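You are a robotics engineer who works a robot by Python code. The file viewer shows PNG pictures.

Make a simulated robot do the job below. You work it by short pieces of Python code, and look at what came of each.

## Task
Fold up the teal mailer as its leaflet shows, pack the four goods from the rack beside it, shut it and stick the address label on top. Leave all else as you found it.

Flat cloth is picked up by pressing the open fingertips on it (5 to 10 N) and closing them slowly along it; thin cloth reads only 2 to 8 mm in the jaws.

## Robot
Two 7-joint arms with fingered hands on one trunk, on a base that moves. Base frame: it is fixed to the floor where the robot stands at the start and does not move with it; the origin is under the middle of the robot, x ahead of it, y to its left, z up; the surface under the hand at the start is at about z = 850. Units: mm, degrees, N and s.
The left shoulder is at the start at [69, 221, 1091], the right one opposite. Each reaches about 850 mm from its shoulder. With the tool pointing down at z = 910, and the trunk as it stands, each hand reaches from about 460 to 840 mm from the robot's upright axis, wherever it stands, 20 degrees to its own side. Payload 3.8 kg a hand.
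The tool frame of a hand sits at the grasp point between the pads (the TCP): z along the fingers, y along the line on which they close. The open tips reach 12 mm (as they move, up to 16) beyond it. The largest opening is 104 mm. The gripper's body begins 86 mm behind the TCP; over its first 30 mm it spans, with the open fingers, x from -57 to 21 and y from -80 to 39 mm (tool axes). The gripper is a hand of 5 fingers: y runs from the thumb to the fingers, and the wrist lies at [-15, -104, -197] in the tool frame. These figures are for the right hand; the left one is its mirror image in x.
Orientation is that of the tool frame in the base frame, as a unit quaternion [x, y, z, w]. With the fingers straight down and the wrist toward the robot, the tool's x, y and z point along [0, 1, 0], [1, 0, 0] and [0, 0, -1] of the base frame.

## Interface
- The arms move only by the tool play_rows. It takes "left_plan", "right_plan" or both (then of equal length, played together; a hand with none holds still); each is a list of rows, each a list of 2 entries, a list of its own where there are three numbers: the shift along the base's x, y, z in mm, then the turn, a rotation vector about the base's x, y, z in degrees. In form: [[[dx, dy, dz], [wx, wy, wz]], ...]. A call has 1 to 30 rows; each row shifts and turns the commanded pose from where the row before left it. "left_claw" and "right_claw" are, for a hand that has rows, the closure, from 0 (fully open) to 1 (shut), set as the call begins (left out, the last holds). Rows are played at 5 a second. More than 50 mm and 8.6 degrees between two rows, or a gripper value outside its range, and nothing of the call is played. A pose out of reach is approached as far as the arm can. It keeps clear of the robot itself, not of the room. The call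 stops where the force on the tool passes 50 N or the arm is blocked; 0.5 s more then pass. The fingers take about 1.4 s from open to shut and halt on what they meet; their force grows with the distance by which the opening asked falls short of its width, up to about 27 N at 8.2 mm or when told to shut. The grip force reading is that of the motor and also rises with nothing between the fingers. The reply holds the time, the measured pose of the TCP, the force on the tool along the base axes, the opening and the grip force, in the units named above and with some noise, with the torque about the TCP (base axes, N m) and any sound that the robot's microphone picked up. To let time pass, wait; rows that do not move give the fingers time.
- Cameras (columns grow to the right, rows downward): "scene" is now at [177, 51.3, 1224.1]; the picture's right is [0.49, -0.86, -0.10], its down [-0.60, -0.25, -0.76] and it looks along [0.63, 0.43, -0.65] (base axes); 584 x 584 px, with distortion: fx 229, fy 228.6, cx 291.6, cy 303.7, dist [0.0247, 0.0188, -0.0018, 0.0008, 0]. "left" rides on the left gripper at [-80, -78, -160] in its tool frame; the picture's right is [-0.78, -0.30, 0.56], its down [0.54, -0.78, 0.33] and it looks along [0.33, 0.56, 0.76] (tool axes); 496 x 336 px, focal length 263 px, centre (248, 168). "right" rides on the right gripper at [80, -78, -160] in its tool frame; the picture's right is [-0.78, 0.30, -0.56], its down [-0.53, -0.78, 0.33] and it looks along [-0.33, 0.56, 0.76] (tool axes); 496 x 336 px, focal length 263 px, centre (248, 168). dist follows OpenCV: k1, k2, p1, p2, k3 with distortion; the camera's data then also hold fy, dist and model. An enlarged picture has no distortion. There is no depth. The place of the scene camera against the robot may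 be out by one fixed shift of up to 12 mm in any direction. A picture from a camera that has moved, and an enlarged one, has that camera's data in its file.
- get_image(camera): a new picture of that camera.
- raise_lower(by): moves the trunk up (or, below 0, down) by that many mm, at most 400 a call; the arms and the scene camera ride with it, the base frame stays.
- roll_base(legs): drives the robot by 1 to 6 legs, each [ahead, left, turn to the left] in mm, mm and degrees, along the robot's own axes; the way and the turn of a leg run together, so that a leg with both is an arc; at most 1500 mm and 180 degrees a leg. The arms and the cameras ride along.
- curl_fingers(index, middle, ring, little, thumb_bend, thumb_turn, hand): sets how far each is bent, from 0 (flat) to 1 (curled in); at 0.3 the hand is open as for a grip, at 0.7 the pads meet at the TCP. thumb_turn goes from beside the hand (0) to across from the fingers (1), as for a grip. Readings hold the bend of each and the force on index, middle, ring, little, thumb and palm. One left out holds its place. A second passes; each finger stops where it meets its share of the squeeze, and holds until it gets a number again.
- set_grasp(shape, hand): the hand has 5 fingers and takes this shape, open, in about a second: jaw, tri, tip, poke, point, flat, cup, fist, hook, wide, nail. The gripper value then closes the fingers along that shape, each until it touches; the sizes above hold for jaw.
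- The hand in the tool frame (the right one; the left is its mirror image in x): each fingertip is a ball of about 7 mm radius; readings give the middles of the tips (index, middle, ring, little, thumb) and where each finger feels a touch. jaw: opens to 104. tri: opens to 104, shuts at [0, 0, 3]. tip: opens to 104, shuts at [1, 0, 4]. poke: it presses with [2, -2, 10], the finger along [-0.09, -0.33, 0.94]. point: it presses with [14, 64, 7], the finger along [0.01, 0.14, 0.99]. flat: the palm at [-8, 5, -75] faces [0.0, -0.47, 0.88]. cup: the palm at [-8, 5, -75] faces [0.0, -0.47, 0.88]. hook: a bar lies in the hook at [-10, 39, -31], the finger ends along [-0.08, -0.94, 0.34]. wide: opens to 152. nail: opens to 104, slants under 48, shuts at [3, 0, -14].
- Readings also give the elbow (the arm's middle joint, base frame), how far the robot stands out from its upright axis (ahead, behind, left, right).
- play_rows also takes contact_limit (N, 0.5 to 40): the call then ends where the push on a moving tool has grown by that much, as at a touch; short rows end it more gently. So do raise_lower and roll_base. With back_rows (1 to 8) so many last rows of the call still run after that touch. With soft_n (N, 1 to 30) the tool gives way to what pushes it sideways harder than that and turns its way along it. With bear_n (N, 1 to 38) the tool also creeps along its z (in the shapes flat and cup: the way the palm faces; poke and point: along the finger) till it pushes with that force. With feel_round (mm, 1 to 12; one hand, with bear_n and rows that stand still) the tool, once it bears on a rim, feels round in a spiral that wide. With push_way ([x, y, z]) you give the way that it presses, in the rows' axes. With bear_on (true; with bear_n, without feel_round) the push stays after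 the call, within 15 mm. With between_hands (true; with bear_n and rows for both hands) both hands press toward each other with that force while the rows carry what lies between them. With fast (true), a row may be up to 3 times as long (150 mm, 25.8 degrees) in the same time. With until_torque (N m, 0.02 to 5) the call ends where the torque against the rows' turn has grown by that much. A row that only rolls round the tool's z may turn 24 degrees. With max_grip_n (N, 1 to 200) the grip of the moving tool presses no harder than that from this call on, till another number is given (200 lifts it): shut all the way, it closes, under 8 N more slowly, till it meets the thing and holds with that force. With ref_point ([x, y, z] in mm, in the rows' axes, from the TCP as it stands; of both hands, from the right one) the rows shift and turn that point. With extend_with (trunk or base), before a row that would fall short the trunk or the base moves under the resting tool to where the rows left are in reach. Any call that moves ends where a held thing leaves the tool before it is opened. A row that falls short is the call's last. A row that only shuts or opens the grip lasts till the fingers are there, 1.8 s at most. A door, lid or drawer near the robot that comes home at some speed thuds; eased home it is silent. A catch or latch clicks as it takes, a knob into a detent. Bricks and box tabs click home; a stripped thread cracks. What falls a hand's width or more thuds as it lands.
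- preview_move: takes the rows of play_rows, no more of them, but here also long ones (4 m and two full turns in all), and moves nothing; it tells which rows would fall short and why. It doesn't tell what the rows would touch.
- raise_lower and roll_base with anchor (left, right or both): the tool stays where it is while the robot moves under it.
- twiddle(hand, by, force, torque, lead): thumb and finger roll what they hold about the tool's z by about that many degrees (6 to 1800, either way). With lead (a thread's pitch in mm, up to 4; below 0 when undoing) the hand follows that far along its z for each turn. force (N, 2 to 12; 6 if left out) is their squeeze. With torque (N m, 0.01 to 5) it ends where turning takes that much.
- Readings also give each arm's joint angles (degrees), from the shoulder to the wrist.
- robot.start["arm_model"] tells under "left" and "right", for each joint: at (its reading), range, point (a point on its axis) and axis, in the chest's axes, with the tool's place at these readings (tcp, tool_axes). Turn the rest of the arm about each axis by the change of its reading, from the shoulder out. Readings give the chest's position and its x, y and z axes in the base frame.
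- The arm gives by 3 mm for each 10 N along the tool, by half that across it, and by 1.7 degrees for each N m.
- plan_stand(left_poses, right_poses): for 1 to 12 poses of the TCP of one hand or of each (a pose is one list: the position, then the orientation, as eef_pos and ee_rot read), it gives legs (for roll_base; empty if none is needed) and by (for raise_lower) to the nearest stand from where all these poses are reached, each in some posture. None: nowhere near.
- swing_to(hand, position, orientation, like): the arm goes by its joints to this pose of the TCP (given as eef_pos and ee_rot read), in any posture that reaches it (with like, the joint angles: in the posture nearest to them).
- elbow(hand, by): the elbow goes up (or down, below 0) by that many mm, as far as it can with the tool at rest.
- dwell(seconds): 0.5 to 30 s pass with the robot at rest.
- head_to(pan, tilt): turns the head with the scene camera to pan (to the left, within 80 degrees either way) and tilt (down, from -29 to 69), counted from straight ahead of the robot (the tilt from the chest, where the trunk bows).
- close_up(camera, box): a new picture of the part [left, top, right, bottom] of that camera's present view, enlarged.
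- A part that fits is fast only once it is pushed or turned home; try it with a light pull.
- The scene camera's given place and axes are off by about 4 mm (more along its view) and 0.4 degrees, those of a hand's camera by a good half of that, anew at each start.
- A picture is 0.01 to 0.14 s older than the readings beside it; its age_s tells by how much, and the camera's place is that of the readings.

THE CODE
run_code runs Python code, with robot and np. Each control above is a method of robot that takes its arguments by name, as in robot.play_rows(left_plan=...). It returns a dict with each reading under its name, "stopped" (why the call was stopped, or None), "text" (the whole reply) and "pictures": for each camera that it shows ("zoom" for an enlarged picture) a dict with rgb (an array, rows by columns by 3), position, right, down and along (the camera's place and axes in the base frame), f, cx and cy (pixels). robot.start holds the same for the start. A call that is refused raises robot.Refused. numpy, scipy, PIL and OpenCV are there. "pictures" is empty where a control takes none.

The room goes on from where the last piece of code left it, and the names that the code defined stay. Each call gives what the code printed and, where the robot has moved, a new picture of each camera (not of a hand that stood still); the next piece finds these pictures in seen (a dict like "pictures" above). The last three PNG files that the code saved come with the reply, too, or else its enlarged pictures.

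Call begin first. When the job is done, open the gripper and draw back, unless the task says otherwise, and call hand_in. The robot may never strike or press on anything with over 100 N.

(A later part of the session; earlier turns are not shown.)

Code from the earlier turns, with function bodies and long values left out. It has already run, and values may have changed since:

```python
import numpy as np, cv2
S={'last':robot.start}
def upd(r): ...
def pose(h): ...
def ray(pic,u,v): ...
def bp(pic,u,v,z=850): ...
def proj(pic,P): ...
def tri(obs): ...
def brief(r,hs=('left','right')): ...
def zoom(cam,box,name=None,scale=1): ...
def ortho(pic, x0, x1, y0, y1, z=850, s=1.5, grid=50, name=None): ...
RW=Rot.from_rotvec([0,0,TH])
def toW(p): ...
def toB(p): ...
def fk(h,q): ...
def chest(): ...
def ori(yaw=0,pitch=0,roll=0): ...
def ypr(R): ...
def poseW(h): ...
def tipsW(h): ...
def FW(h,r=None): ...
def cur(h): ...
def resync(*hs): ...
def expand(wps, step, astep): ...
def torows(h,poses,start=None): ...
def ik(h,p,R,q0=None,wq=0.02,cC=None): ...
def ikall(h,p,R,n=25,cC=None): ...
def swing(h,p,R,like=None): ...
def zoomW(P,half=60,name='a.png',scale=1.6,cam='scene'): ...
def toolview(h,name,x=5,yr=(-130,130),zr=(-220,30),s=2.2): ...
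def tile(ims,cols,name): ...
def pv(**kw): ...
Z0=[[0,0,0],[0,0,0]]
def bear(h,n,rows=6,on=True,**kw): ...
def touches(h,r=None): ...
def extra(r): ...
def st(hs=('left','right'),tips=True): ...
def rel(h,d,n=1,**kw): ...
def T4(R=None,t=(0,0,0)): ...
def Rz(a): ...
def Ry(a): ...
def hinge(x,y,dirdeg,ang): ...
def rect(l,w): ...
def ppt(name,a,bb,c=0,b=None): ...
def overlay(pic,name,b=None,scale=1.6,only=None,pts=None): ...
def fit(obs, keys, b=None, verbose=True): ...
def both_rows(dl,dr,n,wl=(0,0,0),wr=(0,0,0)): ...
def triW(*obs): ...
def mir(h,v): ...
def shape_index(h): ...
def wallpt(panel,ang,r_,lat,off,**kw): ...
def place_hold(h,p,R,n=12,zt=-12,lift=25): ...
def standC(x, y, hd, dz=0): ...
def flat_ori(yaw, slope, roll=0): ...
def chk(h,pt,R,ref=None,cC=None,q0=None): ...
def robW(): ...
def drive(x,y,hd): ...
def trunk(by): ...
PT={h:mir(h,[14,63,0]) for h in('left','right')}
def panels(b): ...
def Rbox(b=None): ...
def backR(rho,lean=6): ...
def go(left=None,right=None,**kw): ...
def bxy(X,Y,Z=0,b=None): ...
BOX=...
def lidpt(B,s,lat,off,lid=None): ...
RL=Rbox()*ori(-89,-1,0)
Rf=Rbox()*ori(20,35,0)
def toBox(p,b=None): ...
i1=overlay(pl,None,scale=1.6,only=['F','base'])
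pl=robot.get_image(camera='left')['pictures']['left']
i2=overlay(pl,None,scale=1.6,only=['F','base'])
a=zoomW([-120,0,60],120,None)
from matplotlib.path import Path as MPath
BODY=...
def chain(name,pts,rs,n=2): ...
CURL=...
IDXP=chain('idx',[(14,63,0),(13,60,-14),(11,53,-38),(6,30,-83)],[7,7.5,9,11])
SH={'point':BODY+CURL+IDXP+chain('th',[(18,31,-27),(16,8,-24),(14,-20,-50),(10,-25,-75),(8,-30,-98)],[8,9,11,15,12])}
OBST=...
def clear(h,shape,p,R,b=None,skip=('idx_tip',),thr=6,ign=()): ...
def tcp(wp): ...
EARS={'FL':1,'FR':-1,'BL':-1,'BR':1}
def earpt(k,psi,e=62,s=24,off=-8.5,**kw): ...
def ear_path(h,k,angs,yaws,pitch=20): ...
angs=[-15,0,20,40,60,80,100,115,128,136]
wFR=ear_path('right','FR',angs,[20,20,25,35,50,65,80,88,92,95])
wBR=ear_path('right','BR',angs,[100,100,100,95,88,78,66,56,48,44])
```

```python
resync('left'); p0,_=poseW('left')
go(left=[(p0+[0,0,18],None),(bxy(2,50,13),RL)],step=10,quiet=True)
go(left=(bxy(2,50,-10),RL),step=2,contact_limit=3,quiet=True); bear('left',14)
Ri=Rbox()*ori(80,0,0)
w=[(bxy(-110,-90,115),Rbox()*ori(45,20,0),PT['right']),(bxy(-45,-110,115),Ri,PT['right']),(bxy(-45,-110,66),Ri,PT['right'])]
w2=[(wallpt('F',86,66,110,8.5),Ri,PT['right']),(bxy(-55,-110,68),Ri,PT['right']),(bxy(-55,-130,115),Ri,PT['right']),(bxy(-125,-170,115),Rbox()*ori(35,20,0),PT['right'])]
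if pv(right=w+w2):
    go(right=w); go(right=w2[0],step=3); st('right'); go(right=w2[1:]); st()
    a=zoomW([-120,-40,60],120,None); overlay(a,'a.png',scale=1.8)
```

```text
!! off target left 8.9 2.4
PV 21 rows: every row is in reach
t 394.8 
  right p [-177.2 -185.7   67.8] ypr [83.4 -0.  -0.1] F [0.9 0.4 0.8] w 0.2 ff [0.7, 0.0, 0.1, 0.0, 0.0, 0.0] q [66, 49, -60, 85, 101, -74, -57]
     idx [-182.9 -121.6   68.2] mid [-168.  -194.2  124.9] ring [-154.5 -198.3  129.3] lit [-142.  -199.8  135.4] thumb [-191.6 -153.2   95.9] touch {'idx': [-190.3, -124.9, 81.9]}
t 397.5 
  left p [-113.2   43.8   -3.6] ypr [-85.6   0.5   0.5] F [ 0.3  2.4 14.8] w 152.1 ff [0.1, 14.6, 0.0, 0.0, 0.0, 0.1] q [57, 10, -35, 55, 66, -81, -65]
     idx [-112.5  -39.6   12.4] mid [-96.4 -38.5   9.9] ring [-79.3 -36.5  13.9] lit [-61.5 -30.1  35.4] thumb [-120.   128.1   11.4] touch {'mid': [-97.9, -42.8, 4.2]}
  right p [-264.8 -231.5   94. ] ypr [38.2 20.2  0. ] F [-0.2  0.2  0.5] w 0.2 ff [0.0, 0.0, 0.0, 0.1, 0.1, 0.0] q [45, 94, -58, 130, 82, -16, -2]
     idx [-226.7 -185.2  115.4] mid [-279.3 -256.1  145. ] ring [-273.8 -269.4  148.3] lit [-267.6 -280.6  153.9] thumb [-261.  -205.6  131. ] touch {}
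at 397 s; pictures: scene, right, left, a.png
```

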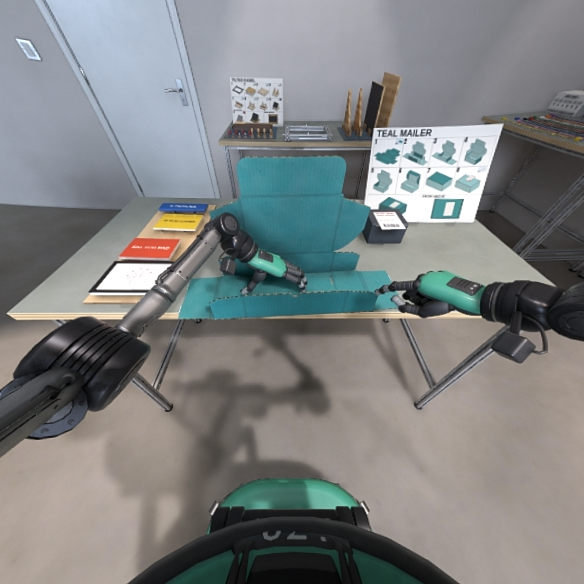

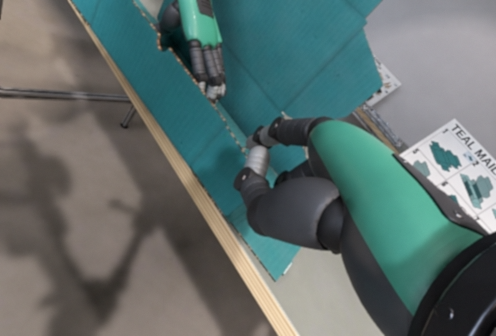

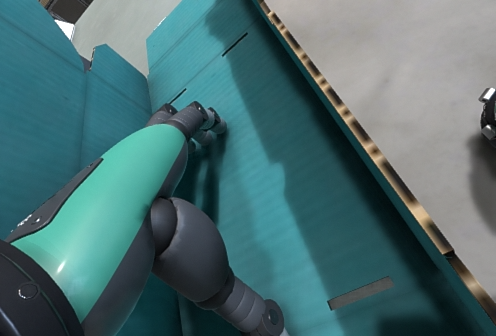

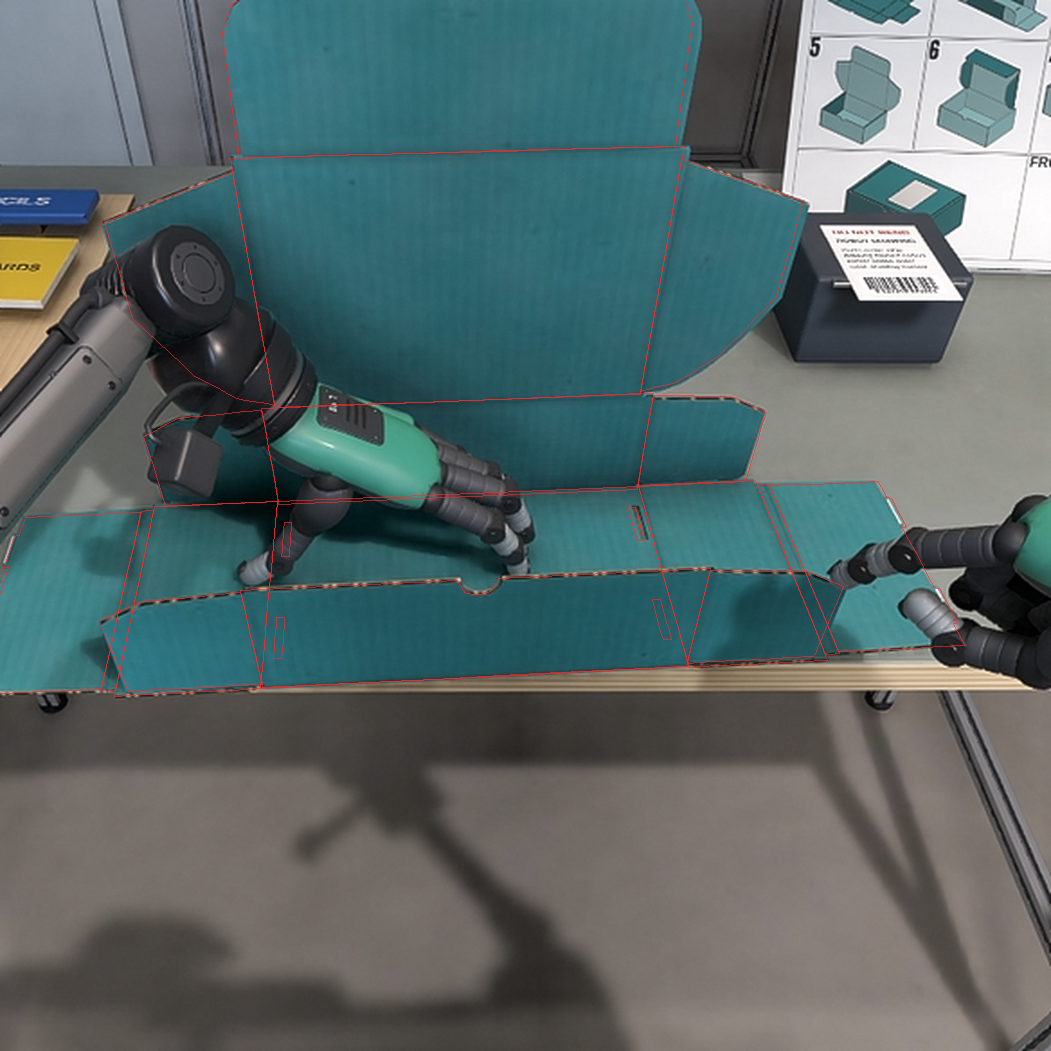

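```python
def tilt_bear(h,dp,n):
    p,R=poseW(h); ax=R.apply([1,0,0])*-dp   # pitch up about tool x
    r=upd(robot.play_rows(**{h+'_plan':[[[0,0,0],RW.apply(ax/2).tolist()]]*2+[Z0]*4},bear_n=n,bear_on=True)); resync(h); return r
tilt_bear('left',1.8,14); st('left')
def run_path(h,w,labels,maxf=7,step=6,astep=4):
    o='left' if h=='right' else 'right'
    for lb,wp in zip(labels,w):
        r=go(**{h:wp},step=step,astep=astep); ff=r[h+'_finger forces']
        print(lb,FW(h),ff,{k:toBox(v).round().tolist() for k,v in touches(h).items()},'|',FW(o))
        if sum(ff)>maxf or r['stopped']: print('  halted'); return False
    return True
if pv(right=wFR):
    go(right=wFR[0])
    ok=run_path('right',wFR[1:],angs[1:])
    BOX['FR']=134
    a=zoomW([-120,-90,40],60,None); overlay(a,'a.png',scale=1.6)
```

```text
t 398.8 
  left p [-113.3   43.6   -4.4] ypr [-85.6   1.2   0.4] F [-0.6  1.8 15.5] w 151.6 ff [0.0, 10.5, 0.1, 0.1, 4.6, 0.1] q [57, 10, -34, 56, 67, -80, -65]
     idx [-112.6  -39.6   12.6] mid [-96.5 -38.5  10.1] ring [-79.4 -36.5  14. ] lit [-61.6 -29.9  35.5] thumb [-120.2  128.1    9.6] touch {'mid': [-99.1, -41.9, 4.1], 'thumb': [-119.2, 127.6, 3.9]}
PV 16 rows: every row is in reach
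0 [ 1.2 -0.2  0.8] [0.0, 0.1, 0.0, 0.0, 0.1, 0.0] {} | [-1.5  0.5 14.6]
20 [-0.2 -0.5 -0.7] [0.9, 0.0, 0.2, 0.0, 0.0, 0.0] {'idx': [-63.0, -187.0, 23.0]} | [-0.7  0.1 15.5]
40 [-0.1 -0.1 -0.3] [1.0, 0.1, 0.1, 0.0, 0.0, 0.0] {'idx': [-41.0, -177.0, 25.0]} | [-0.7  0.4 14.5]
60 [-1.4  0.2  0.1] [0.6, 0.0, 0.0, 0.0, 0.0, 0.1] {'idx': [-33.0, -157.0, 25.0]} | [-0.2 -0.5 12.6]
80 [ 0.1 -1.5 -1.1] [1.0, 0.0, 0.0, 0.0, 0.1, 0.0] {'idx': [-25.0, -138.0, 22.0]} | [ 0.7  0.6 14.9]
100 [ 0.7 -1.3  1. ] [0.7, 0.0, 0.1, 0.1, 0.0, 0.0] {'idx': [-24.0, -118.0, 23.0]} | [-0.9  0.6 12.4]
115 [ 0.4 -0.8 -0.1] [0.6, 0.0, 0.0, 0.1, 0.1, 0.0] {'idx': [-26.0, -104.0, 23.0]} | [-0.4  0.6 13.8]
128 [ 0.9 -0.8  0.6] [1.2, 0.0, 0.0, 0.0, 0.0, 0.1] {'idx': [-34.0, -89.0, 23.0]} | [ 0.4  1.3 14.2]
136 [ 0.5 -1.6 -0.5] [1.2, 0.0, 0.0, 0.1, 0.1, 0.1] {'idx': [-39.0, -82.0, 23.0]} | [-0.7  1.5 13.8]
at 411 s; pictures: scene, right, a.png
```

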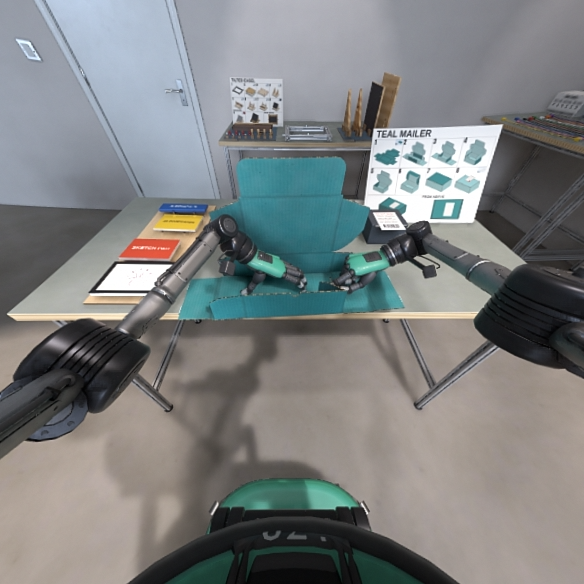

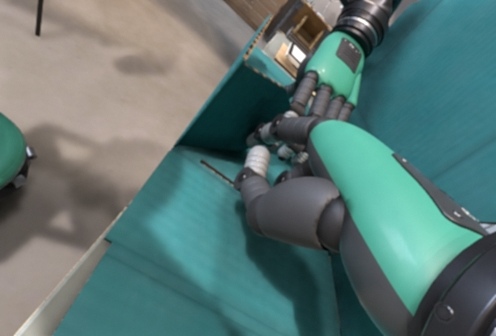

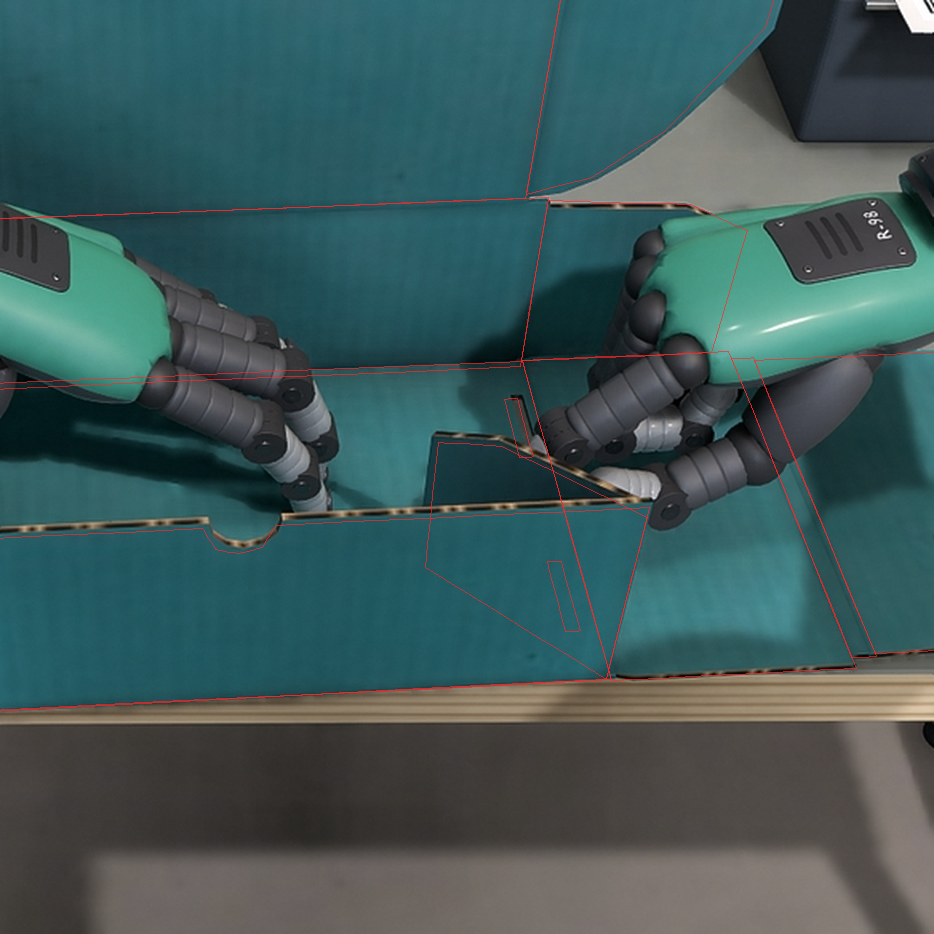

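```python
def check(h,shape,w,b=None,thr=3,ign=(),skip=()):
    ex=expand({h:w},12,5)[h]; seen_={}
    for i,(p,R) in enumerate(ex):
        for s in clear(h,shape,p,R,b=b,thr=thr,ign=ign,skip=skip):
            k,d=s.split(':'); 
            if k not in seen_ or float(d)<seen_[k][0]: seen_[k]=(float(d),i)
    print('CHK',len(ex),seen_); return seen_
go(right=[wFR[i] for i in (8,7,6,5,4)],step=8,hold=2)
BOX['FR']=95
a=zoomW([-120,-90,40],60,None); i1=overlay(a,None,scale=1.2)
w=[(bxy(-10,-225,40),Rbox()*ori(70,20,0),PT['right']),(bxy(55,-228,35),Rbox()*ori(100,20,0),PT['right']),(bxy(108,-225,30),Rbox()*ori(100,20,0),PT['right']),wBR[0]]
c=check('right','point',w)
if pv(right=w+wBR[1:]) and all(v[0]>0 for v in c.values()):
    go(right=w,step=15)
    ok=run_path('right',wBR[1:],angs[1:])
    BOX['BR']=134
    a=zoomW([-90,-90,40],60,None); i2=overlay(a,None,scale=1.2); tile([i1,i2],2,'a.png')
else: i1.save('a.png')
```

```text
CHK 21 {}
PV 22 rows: right hand would fall short: row 4, 5, 6, 7, 8, 9 (row 4: the arm is stretched; short by 8.0 mm and 2.0 degrees; another posture of the arm reaches the last pose; with extend_with the robot looks for a place from which the rows are in reach)
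at 414 s; pictures: scene, right, a.png
```

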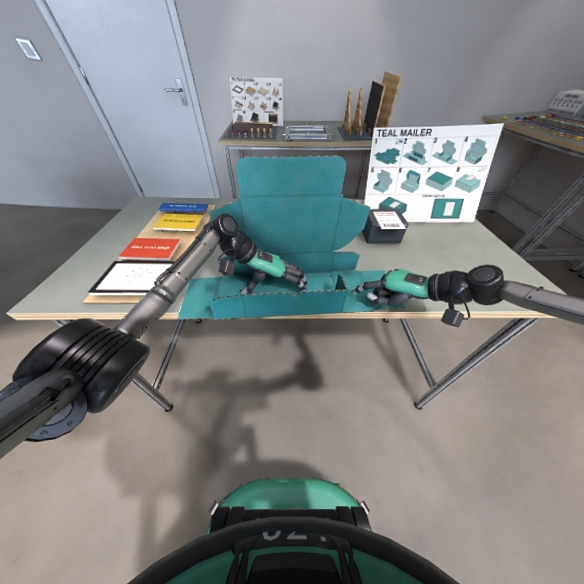

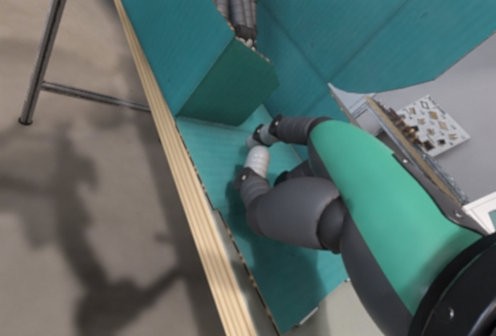

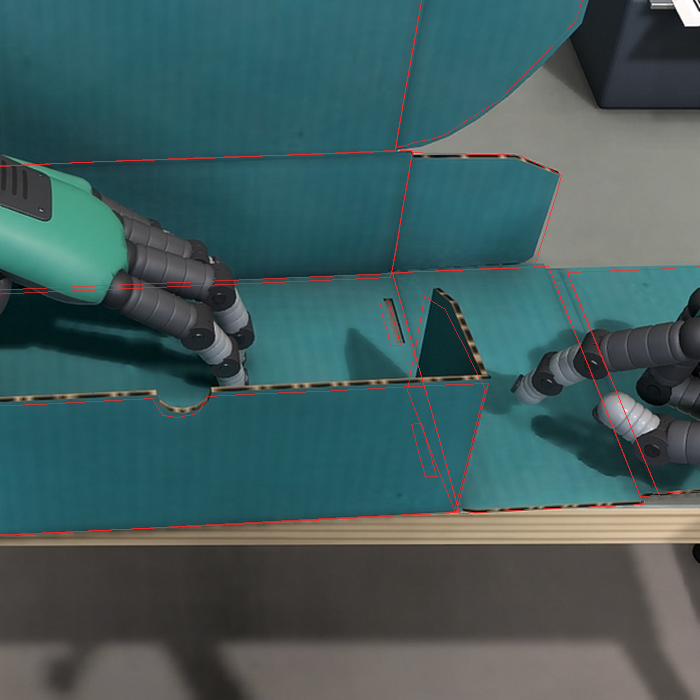

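```python
BOX.update(FR=92,F=92)
def lift(h,dz=12):
    resync(h); p,R=poseW(h); r=upd(robot.play_rows(**{h+'_plan':[[[0,0,dz/2],[0,0,0]]]*2})); resync(h)
def drive_anch(dx,dy=0,dh=0,anchor='both'):
    legs=[[dx,dy,0]] if (dx or dy) else []
    if dh: legs.append([0,0,dh])
    r=upd(robot.roll_base(legs=legs,anchor=anchor)); resync(); extra(r); print('robot',np.round(robW(),1))
lift('left',16); drive_anch(120); upd(robot.head_to(pan=0,tilt=48))
RL=Rbox()*ori(-89,1,0)
go(left=(bxy(2,50,8),RL),quiet=True); go(left=(bxy(2,50,-10),RL),step=2,contact_limit=3,quiet=True); bear('left',14); st()
c=check('right','point',w)
if pv(right=w+wBR[1:]) and all(v[0]>0 for v in c.values()):
    go(right=w,step=15)
    ok=run_path('right',wBR[1:],angs[1:])
    BOX['BR']=134
a=zoomW([-90,-90,40],70,None); overlay(a,'a.png',scale=1.6)
```

```text
robot [-577.7   -0.6   -0.1]
t 423.4 
  left p [-111.9   44.5   -4.9] ypr [-85.4   1.1   0.5] F [-1.9  2.7 14.9] w 152.0 ff [0.0, 6.7, 0.0, 0.0, 8.0, 0.0] q [36, 23, -33, 95, 65, -82, -48]
     idx [-110.8  -38.7   11.9] mid [-94.6 -38.9  10.6] ring [-77.7 -35.5  13.4] lit [-59.9 -28.8  34.8] thumb [-119.2  128.1   10. ] touch {'mid': [-96.7, -42.1, 4.1], 'thumb': [-118.3, 127.9, 2.9]}
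  right p [-158.6 -226.8    4.5] ypr [53.6 20.3 -0.4] F [0.2 0.4 1.4] w 96.2 ff [0.0, 0.1, 0.0, 0.1, 0.0, 0.0] q [56, 86, -82, 116, 137, -18, -74]
     idx [-134.9 -172.1   26.5] mid [-166.4 -254.3   55.6] ring [-157.6 -265.6   58.9] lit [-148.7 -274.8   64.6] thumb [-161.9 -200.8   41.4] touch {}
CHK 21 {}
PV 22 rows: right hand would fall short: row 7, 8, 9 (row 7: the arm is stretched; short by 16.0 mm and 5.0 degrees; another posture of the arm reaches the last pose; with extend_with the robot looks for a place from which the rows are in reach)
at 423 s; pictures: scene, a.png
```

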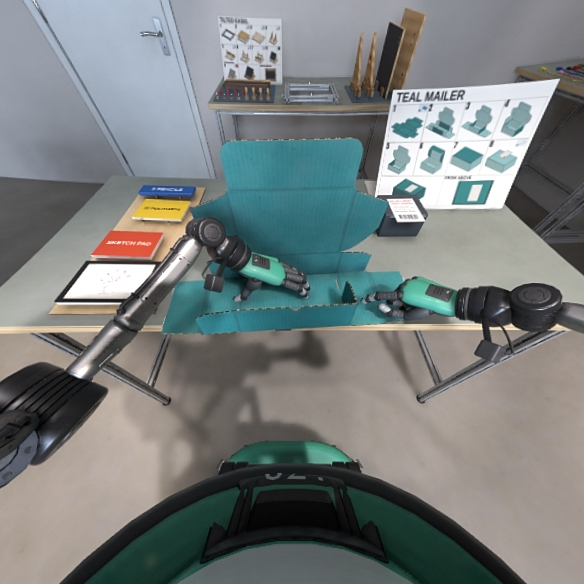

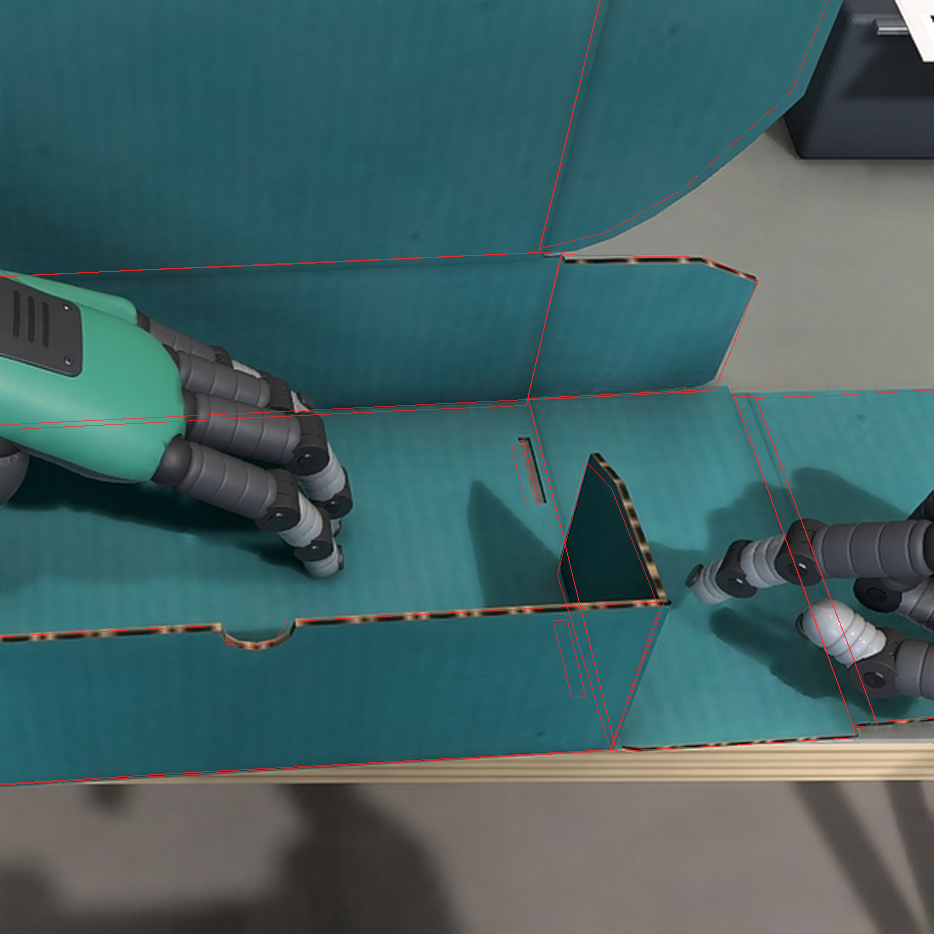

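```python
angsB=[-10,0,20,40,60,80,100,115,128,136]
wBR=ear_path('right','BR',angsB,[88,90,92,92,86,78,66,56,48,44],pitch=16)
BOX['BR']=0
w=[(bxy(-10,-222,40),Rbox()*ori(70,16,0),PT['right']),(bxy(55,-222,35),Rbox()*ori(88,16,0),PT['right']),(bxy(101,-220,30),Rbox()*ori(86,16,0),PT['right']),wBR[0]]
c=check('right','point',w)
if pv(right=w+wBR[1:]) and all(v[0]>0 for v in c.values()):
    go(right=w,step=15)
    ok=run_path('right',wBR[1:],angsB[1:])
    BOX['BR']=134
a=zoomW([-90,-90,40],70,None); overlay(a,'a.png',scale=1.6)
```

```text
BR -10 88 [ 101. -184.   26.] []
BR 0 90 [  90. -186.   26.] ['idx-BR:0']
BR 20 92 [  68. -185.   25.] ['idx-BR:2']
BR 40 92 [  48. -177.   25.] ['idx-BR:2']
BR 60 86 [  32. -162.   25.] ['idx-BR:3']
BR 80 78 [  22. -143.   24.] ['idx-BR:3']
BR 100 66 [  19. -122.   24.] ['idx-BR:3']
BR 115 56 [  22. -106.   24.] ['th_tip-FR:4', 'idx-BR:3']
BR 128 48 [ 27. -93.  25.] ['th_tip-FR:-5', 'idx-BR:3']
BR 136 44 [ 32. -85.  25.] ['th-FR:-7', 'idx-BR:3']
CHK 20 {}
PV 20 rows: right hand would fall short: row 8 (row 8: the arm is stretched; short by 12.0 mm and 0.0 degrees; another posture of the arm reaches the last pose; with extend_with the robot looks for a place from which the rows are in reach)
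at 423 s; pictures: scene, a.png
```

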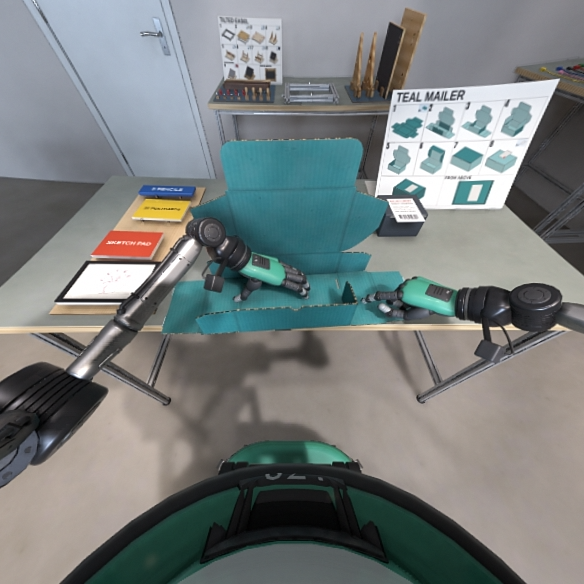

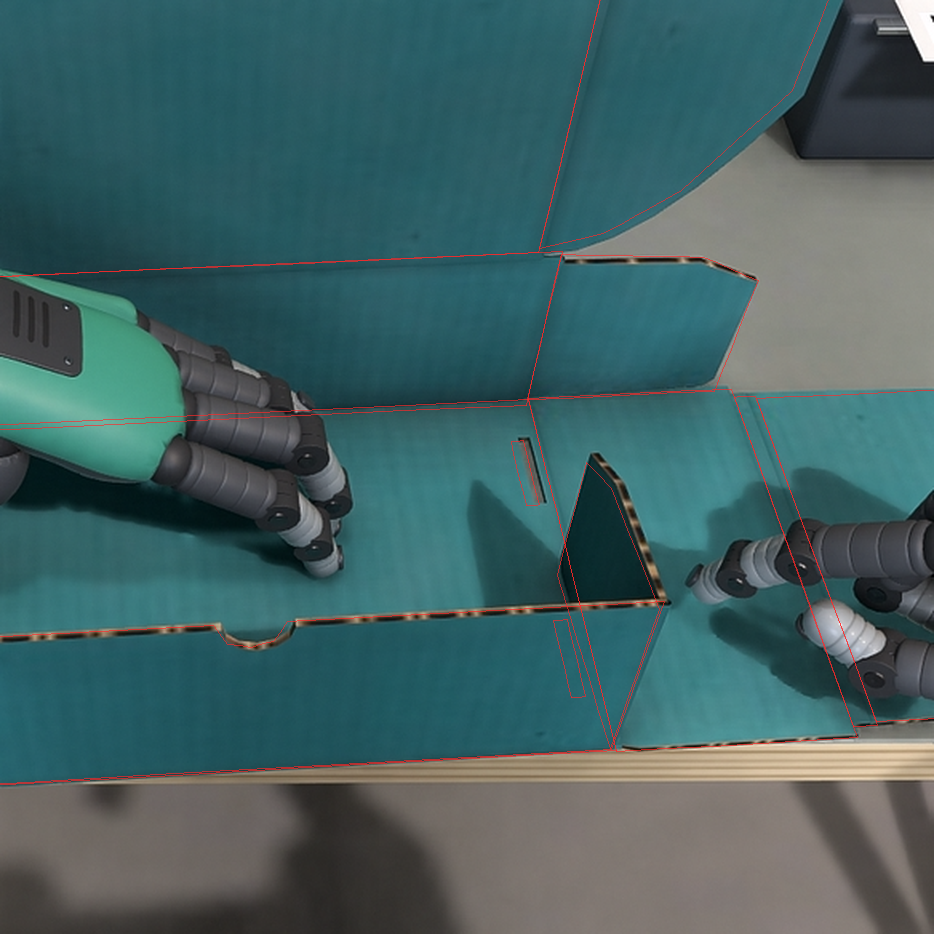

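```python
def minclear(h,shape,p,R,b,skip=('idx_tip','idx'),ign=()):
    o=clear(h,shape,p,R,b=b,skip=skip,thr=25,ign=ign); 
    return min([(float(s.split(':')[1]),s) for s in o]+[(25,'')])
for psi in (100,115,128,136):
    res=[]
    for yw in range(44,90,6):
        for pt in (0,10,20):
            for s_,e_ in ((24,62),(40,62),(24,68)):
                b=dict(BOX); b['BR']=psi
                res.append((minclear('right','point',*tcp((earpt('BR',psi,e=e_,s=s_),Rbox()*ori(yw,pt,0),PT['right'])),b),yw,pt,s_,e_))
    res.sort(key=lambda x:-x[0][0]); print(psi,res[:4])
lift('left',16); r=upd(robot.raise_lower(by=-45,anchor='both')); resync(); extra(r)
go(left=(bxy(2,50,8),RL),quiet=True); go(left=(bxy(2,50,-10),RL),step=2,contact_limit=3,quiet=True); bear('left',14); st()
```

```text
100 [((25, ''), 68, 20, 40, 62), ((25, ''), 74, 20, 40, 62), ((24.0, 'th_tip-FR:24'), 62, 20, 40, 62), ((23.0, 'th_tip-FR:23'), 68, 10, 24, 62)]
115 [((16.0, 'th-R:16'), 80, 20, 24, 62), ((14.0, 'th_tip-FR:14'), 74, 20, 24, 62), ((14.0, 'th_tip-FR:14'), 74, 20, 40, 62), ((13.0, 'th_tip-FR:13'), 80, 20, 24, 68)]
128 [((10.0, 'th_tip-FR:10'), 74, 20, 24, 62), ((7.0, 'lit-DR:7'), 80, 20, 24, 62), ((6.0, 'th_tip-FR:6'), 68, 20, 24, 62), ((6.0, 'lit-DR:6'), 80, 20, 24, 68)]
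136 [((8.0, 'th-FR:8'), 68, 20, 24, 62), ((6.0, 'lit-DR:6'), 68, 20, 40, 62), ((6.0, 'lit-DR:6'), 74, 20, 24, 62), ((6.0, 'lit-DR:6'), 74, 20, 24, 68)]
t 429.9 
  left p [-111.5   45.1   -5.8] ypr [-85.5   1.2   0.2] F [-0.7  0.1 15.3] w 151.8 ff [0.0, 6.4, 0.1, 0.0, 8.1, 0.0] q [41, 24, -31, 102, 66, -88, -43]
     idx [-110.5  -38.    11.2] mid [-94.1 -37.8   9.8] ring [-77.4 -34.9  12.5] lit [-59.5 -28.2  33.9] thumb [-117.9  129.5    8.3] touch {'mid': [-95.8, -41.9, 2.6], 'thumb': [-118.1, 128.5, 2.9]}
  right p [-157.7 -226.9    4.6] ypr [53.7 20.3 -0.5] F [ 0.5 -1.3  0.2] w 96.2 ff [0.0, 0.1, 0.1, 0.0, 0.1, 0.0] q [62, 92, -80, 124, 130, -20, -63]
     idx [-134.1 -172.1   26.6] mid [-165.6 -254.3   55.7] ring [-156.7 -265.6   59. ] lit [-147.9 -274.8   64.8] thumb [-161.1 -200.8   41.4] touch {}
at 430 s; pictures: scene
```

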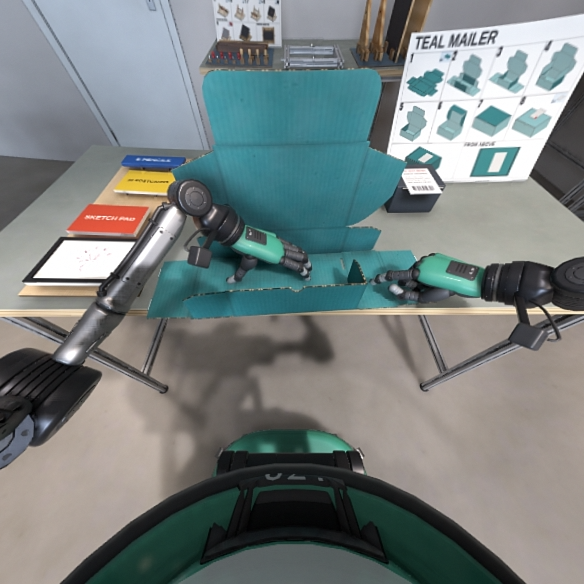

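```python
yawsB=[88,90,92,92,86,80,76,74,72,69]
BOX['BR']=0
wBR=ear_path('right','BR',angsB,yawsB,pitch=20)
w=[(bxy(-10,-222,40),Rbox()*ori(70,20,0),PT['right']),(bxy(55,-222,35),Rbox()*ori(88,20,0),PT['right']),(bxy(101,-220,30),Rbox()*ori(86,20,0),PT['right']),wBR[0]]
c=check('right','point',w)
if pv(right=w+wBR[1:]) and all(v[0]>0 for v in c.values()):
    go(right=w,step=15)
    ok=run_path('right',wBR[1:],angsB[1:])
    BOX['BR']=134
    a=zoomW([-90,-90,40],70,None); i1=overlay(a,None,scale=1.2)
    go(right=[wBR[i] for i in (8,7,6,5,4)],step=8,hold=2); BOX['BR']=92
    a=zoomW([-90,-90,40],70,None); i2=overlay(a,None,scale=1.2); tile([i1,i2],2,'a.png')
```

```text
BR -10 88 [ 101. -184.   26.] []
BR 0 90 [  90. -186.   26.] ['idx-BR:0']
BR 20 92 [  68. -185.   25.] ['idx-BR:2']
BR 40 92 [  48. -177.   25.] ['idx-BR:3']
BR 60 86 [  32. -162.   25.] ['idx-BR:3']
BR 80 80 [  22. -143.   24.] ['idx-BR:4']
BR 100 76 [  19. -122.   24.] ['idx-BR:4']
BR 115 74 [  22. -106.   24.] ['idx-BR:3']
BR 128 72 [ 27. -93.  25.] ['idx-BR:3']
BR 136 69 [ 32. -85.  25.] ['idx-BR:3']
CHK 20 {}
PV 18 rows: every row is in reach
0 [-0.1  0.3 -0.4] [0.0, 0.0, 0.1, 0.1, 0.1, 0.0] {} | [-2.2  1.1 13.9]
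20 [ 3.  -1.3  0.9] [3.2, 0.0, 0.0, 0.0, 0.0, 0.0] {'idx': [65.0, -181.0, 22.0]} | [-2.   0.1 14. ]
40 [ 5.1 -2.7  1.3] [5.8, 0.1, 0.0, 0.0, 0.0, 0.0] {'idx': [46.0, -173.0, 22.0]} | [-3.3  3.3 14.3]
60 [ 2.8 -3.6  1.5] [5.2, 0.0, 0.0, 0.0, 0.0, 0.0] {'idx': [28.0, -158.0, 23.0]} | [-2.7  3.  12.9]
80 [-0.1 -2.2  0.1] [2.6, 0.1, 0.1, 0.0, 0.0, 0.1] {'idx': [15.0, -137.0, 21.0]} | [-2.3  2.2 12.9]
100 [-0.6 -3.5 -0.8] [2.3, 0.0, 0.1, 0.0, 0.1, 0.1] {'idx': [22.0, -116.0, 21.0]} | [-1.9  2.  13.2]
115 [-1.4 -2.   1. ] [2.7, 0.1, 0.0, 0.0, 0.0, 0.1] {'idx': [26.0, -101.0, 23.0]} | [-0.1  2.1 12.8]
128 [-4.2 -5.9  2.3] [7.1, 0.0, 0.0, 0.0, 0.0, 0.0] {'idx': [30.0, -93.0, 20.0]} | [ 3.   3.3 12.2]
  halted
at 447 s; pictures: scene, right, a.png
```

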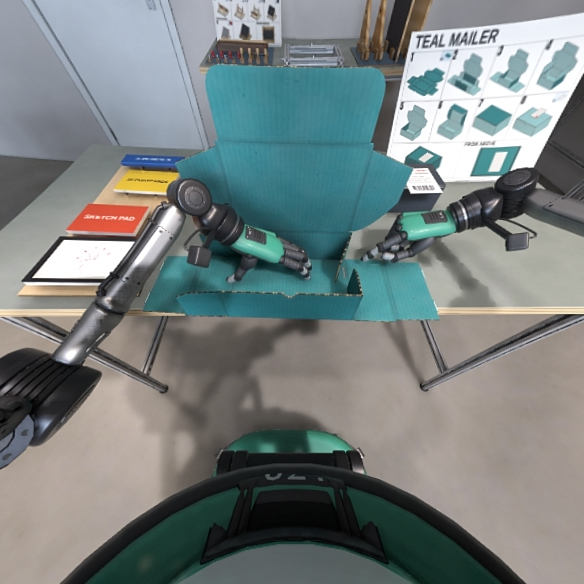

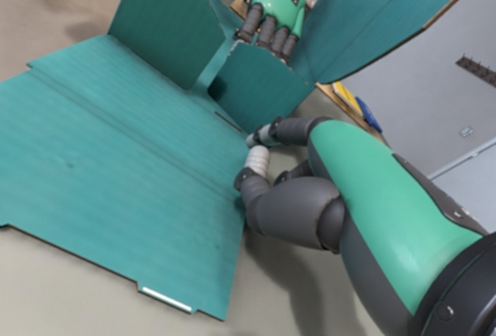

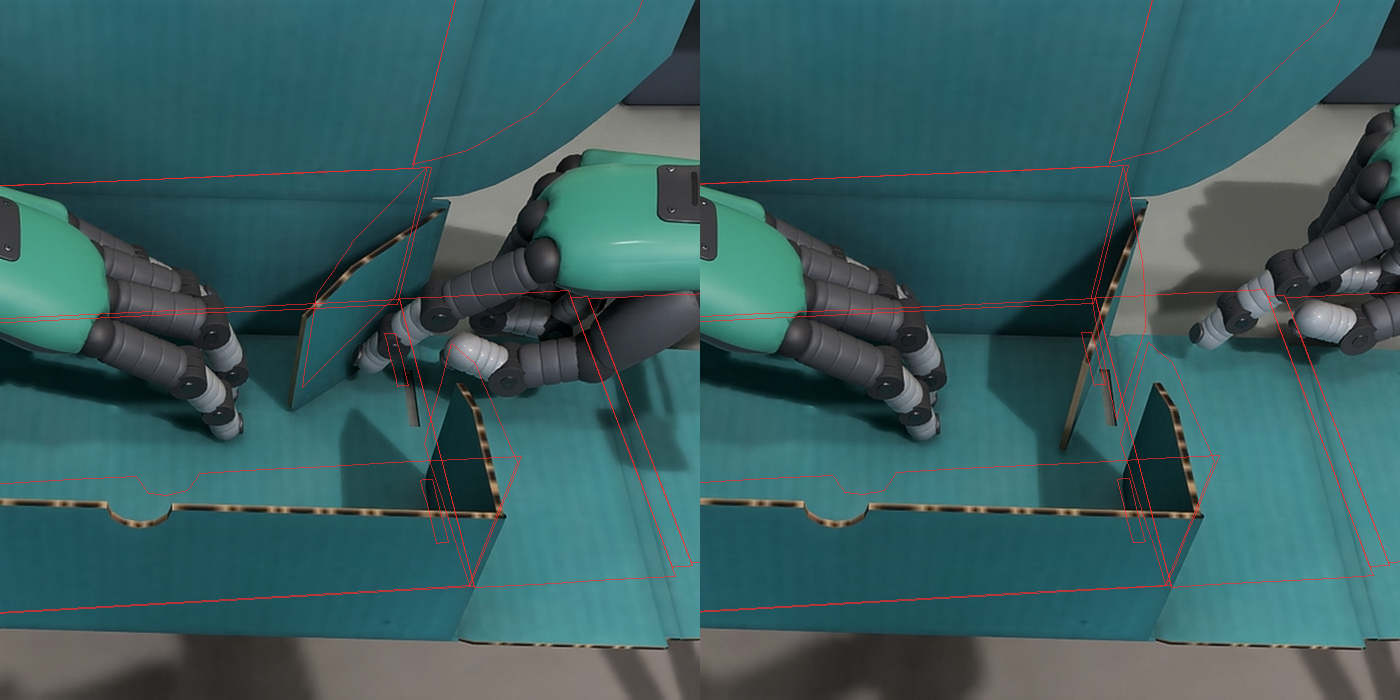

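```python
go(right=(bxy(20,-240,60),Rbox()*ori(75,20,0),PT['right']))
BOX.update(x=-122,y=-3,th=-1.5,BR=105)
a=zoomW([-110,0,70],160,None); overlay(a,'a.png',scale=1.9); st()
```

```text
t 448.4 
  left p [-109.8   45.2   -4.2] ypr [-85.4   1.6   0.3] F [ 1.2  1.8 14.1] w 151.5 ff [0.0, 7.5, 0.0, 0.0, 6.7, 0.0] q [40, 24, -31, 102, 67, -87, -43]
     idx [-108.6  -37.8   13.5] mid [-92.  -36.1  10.5] ring [-75.5 -34.6  14.8] lit [-57.7 -27.7  36.1] thumb [-116.4  129.7    9.2] touch {'mid': [-94.1, -39.9, 4.7], 'thumb': [-116.6, 129.0, 4.8]}
  right p [ -75.8 -305.4   39.8] ypr [78.6 20.2  0.2] F [ 0.9 -0.2  0.6] w 0.0 ff [0.0, 0.0, 0.1, 0.1, 0.0, 0.1] q [72, 71, -73, 81, 141, -68, -87]
     idx [ -77.6 -244.6   61.3] mid [ -70.8 -333.6   90.8] ring [ -57.9 -340.1   94. ] lit [ -45.9 -344.6   99.6] thumb [ -89.6 -283.2   76.8] touch {}
at 448 s; pictures: scene, right, a.png
```

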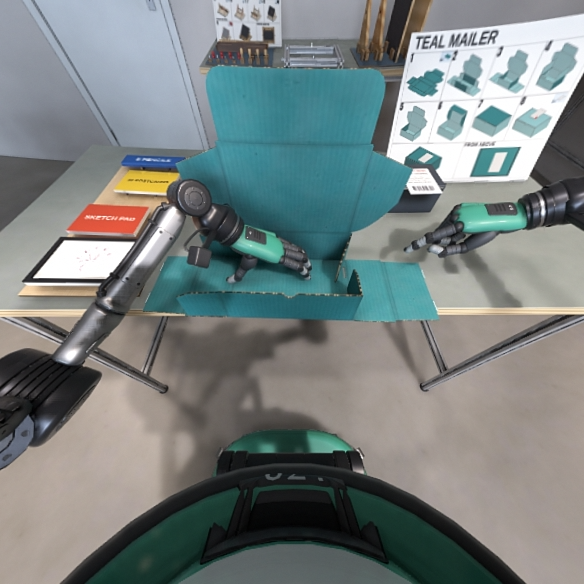

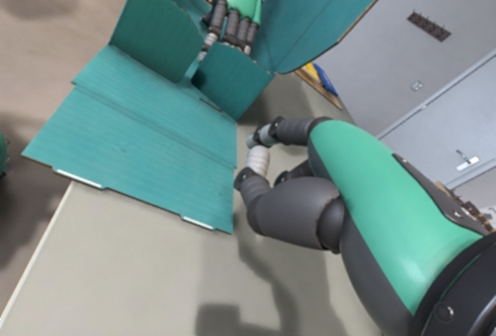

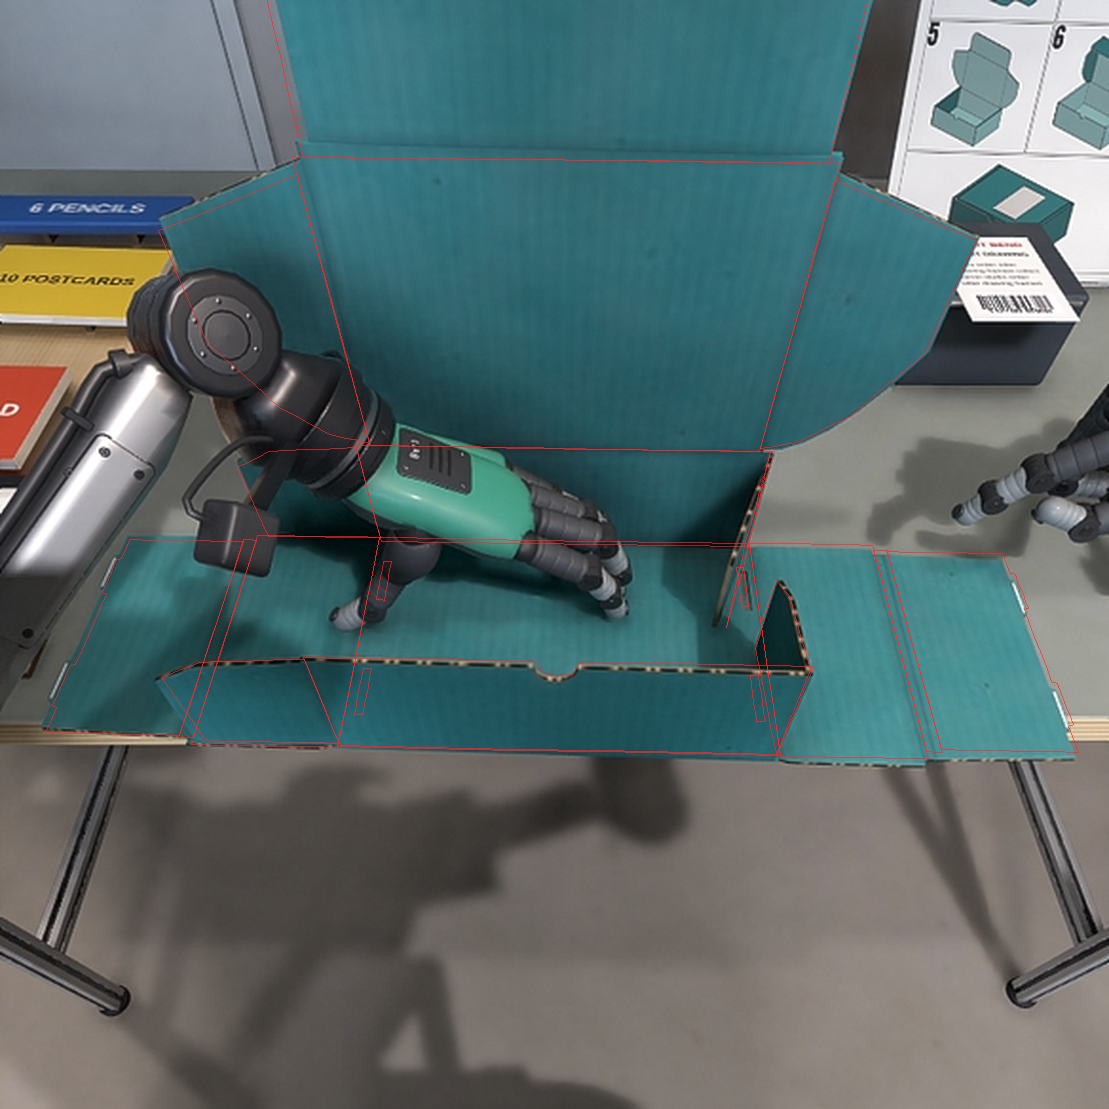

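```python
BOX=fit([(a,1.9,[('base',82,-125,1.5,750,548),('L2',77,76.5,1.5,42,730),('R2',77,-76.5,1.5,1074,760),('R2',77,76.5,1.5,1003,557),('B',80.5,-124,0,772,454),('lid',159,115.5,0,301,143),('lid',159,-115.5,0,842,153),('F',80.5,124,0,810,673),('F',80.5,-124,0,304,659),('BR',76,3,0,715,628),('FR',77,-62,0,781,581),('base',-82,128,0,338,747)])],['x','y','th','B','lid','F','BR','FR'])
Rn=Rbox()*ori(48,0,0)
w=[(bxy(10,-150,115),Rn,PT['right']),(bxy(22,-88,112),Rn,PT['right']),(bxy(22,-88,64),Rn,PT['right'])]
w2=[(earpt('BR',86,e=58,s=63,off=8.5),Rn,PT['right'])]
check('right','point',w)
b_=dict(BOX); b_['BR']=86; print(clear('right','point',*tcp(w2[0]),b=b_))
if pv(right=w+w2):
    go(right=w,step=15); go(right=w2,step=3); st('right')
    go(right=[(bxy(22,-105,68),Rn,PT['right']),(bxy(15,-110,125),Rn,PT['right']),(bxy(-20,-230,140),Rbox()*ori(70,0,0),PT['right'])],step=15)
    BOX['BR']=90
    a=zoomW([-90,-90,40],80,None); overlay(a,'a.png',scale=1.6)
```

```text
{'x': -122.6, 'y': -2.8, 'th': -2.1, 'B': 91.9, 'lid': -1.7, 'F': 91.9, 'BR': 111.4, 'FR': 91.2} res px [ 0. -2.  4. -1.  5. -2.  2.  1.  3. -0. -2.  1. -4. -1.  3. -1. -3. -0.  0. -0. -0.  2. -7. -0.]
CHK 20 {'idx-BR': (3.0, 19)}
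['idx-BR:-2']
PV 9 rows: every row is in reach
t 454.9 
  right p [-140.5 -179.2   63.7] ypr [45.8 -0.   0. ] F [-0.4  1.   0. ] w 0.0 ff [0.4, 0.0, 0.1, 0.0, 0.0, 0.0] q [82, 76, -77, 127, 82, -53, 6]
     idx [-106.4 -124.5   63.4] mid [-138.2 -191.7  120.8] ring [-130.  -203.2  125.2] lit [-121.  -212.   131.2] thumb [-132.  -144.7   91.8] touch {'idx': [-107.6, -131.8, 73.6]}
at 458 s; pictures: scene, right, a.png
```

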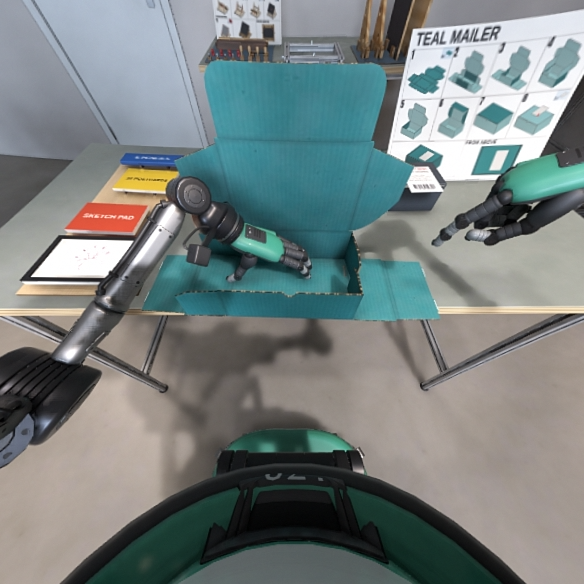

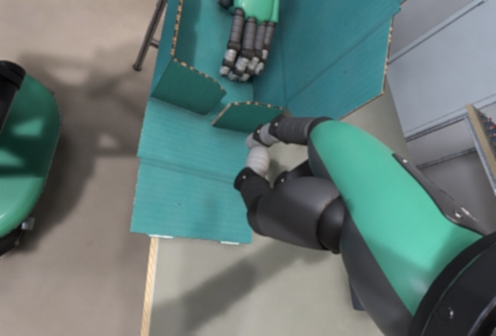

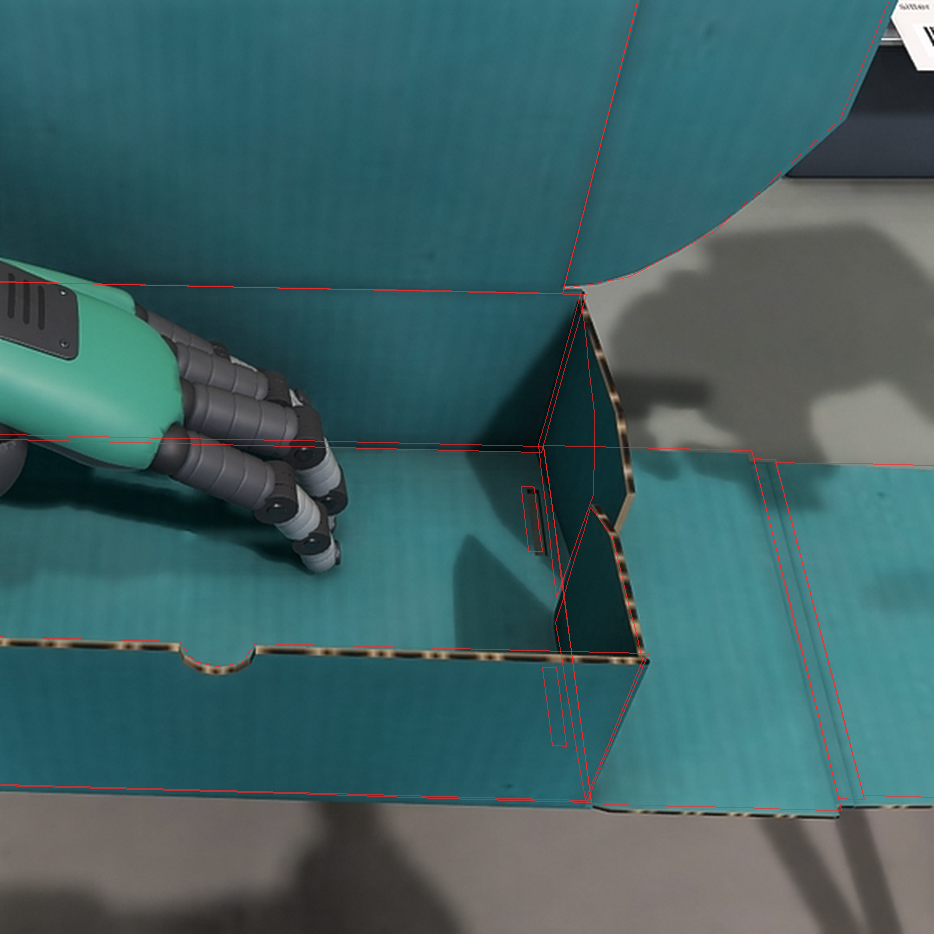

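```python
BOX['BR']=80
Rn=Rbox()*ori(78,20,0)
w=[(earpt('BR',55,s=30),Rn,PT['right']),(earpt('BR',70),Rn,PT['right'])]
check('right','point',w)
go(right=w,step=20); go(right=(earpt('BR',95),Rn,PT['right']),step=3); st('right')
go(right=[(earpt('BR',65),Rn,PT['right']),(bxy(0,-230,140),Rbox()*ori(80,0,0),PT['right'])],step=20)
BOX['BR']=92
a=zoomW([-90,-110,40],60,None); overlay(a,'a.png',scale=1.6)
```

```text
CHK 14 {}
t 462.8 
  right p [-111.3 -192.1    1.8] ypr [75.8 20.   0. ] F [-0.  -0.1  0.6] w 96.0 ff [0.1, 0.1, 0.1, 0.0, 0.0, 0.1] q [69, 72, -77, 102, 135, -46, -76]
     idx [-110.7 -131.9   23. ] mid [-107.8 -220.2   52.9] ring [ -95.2 -227.4   56.2] lit [ -83.5 -232.5   61.9] thumb [-124.  -169.1   38.7] touch {}
at 465 s; pictures: scene, right, a.png
```

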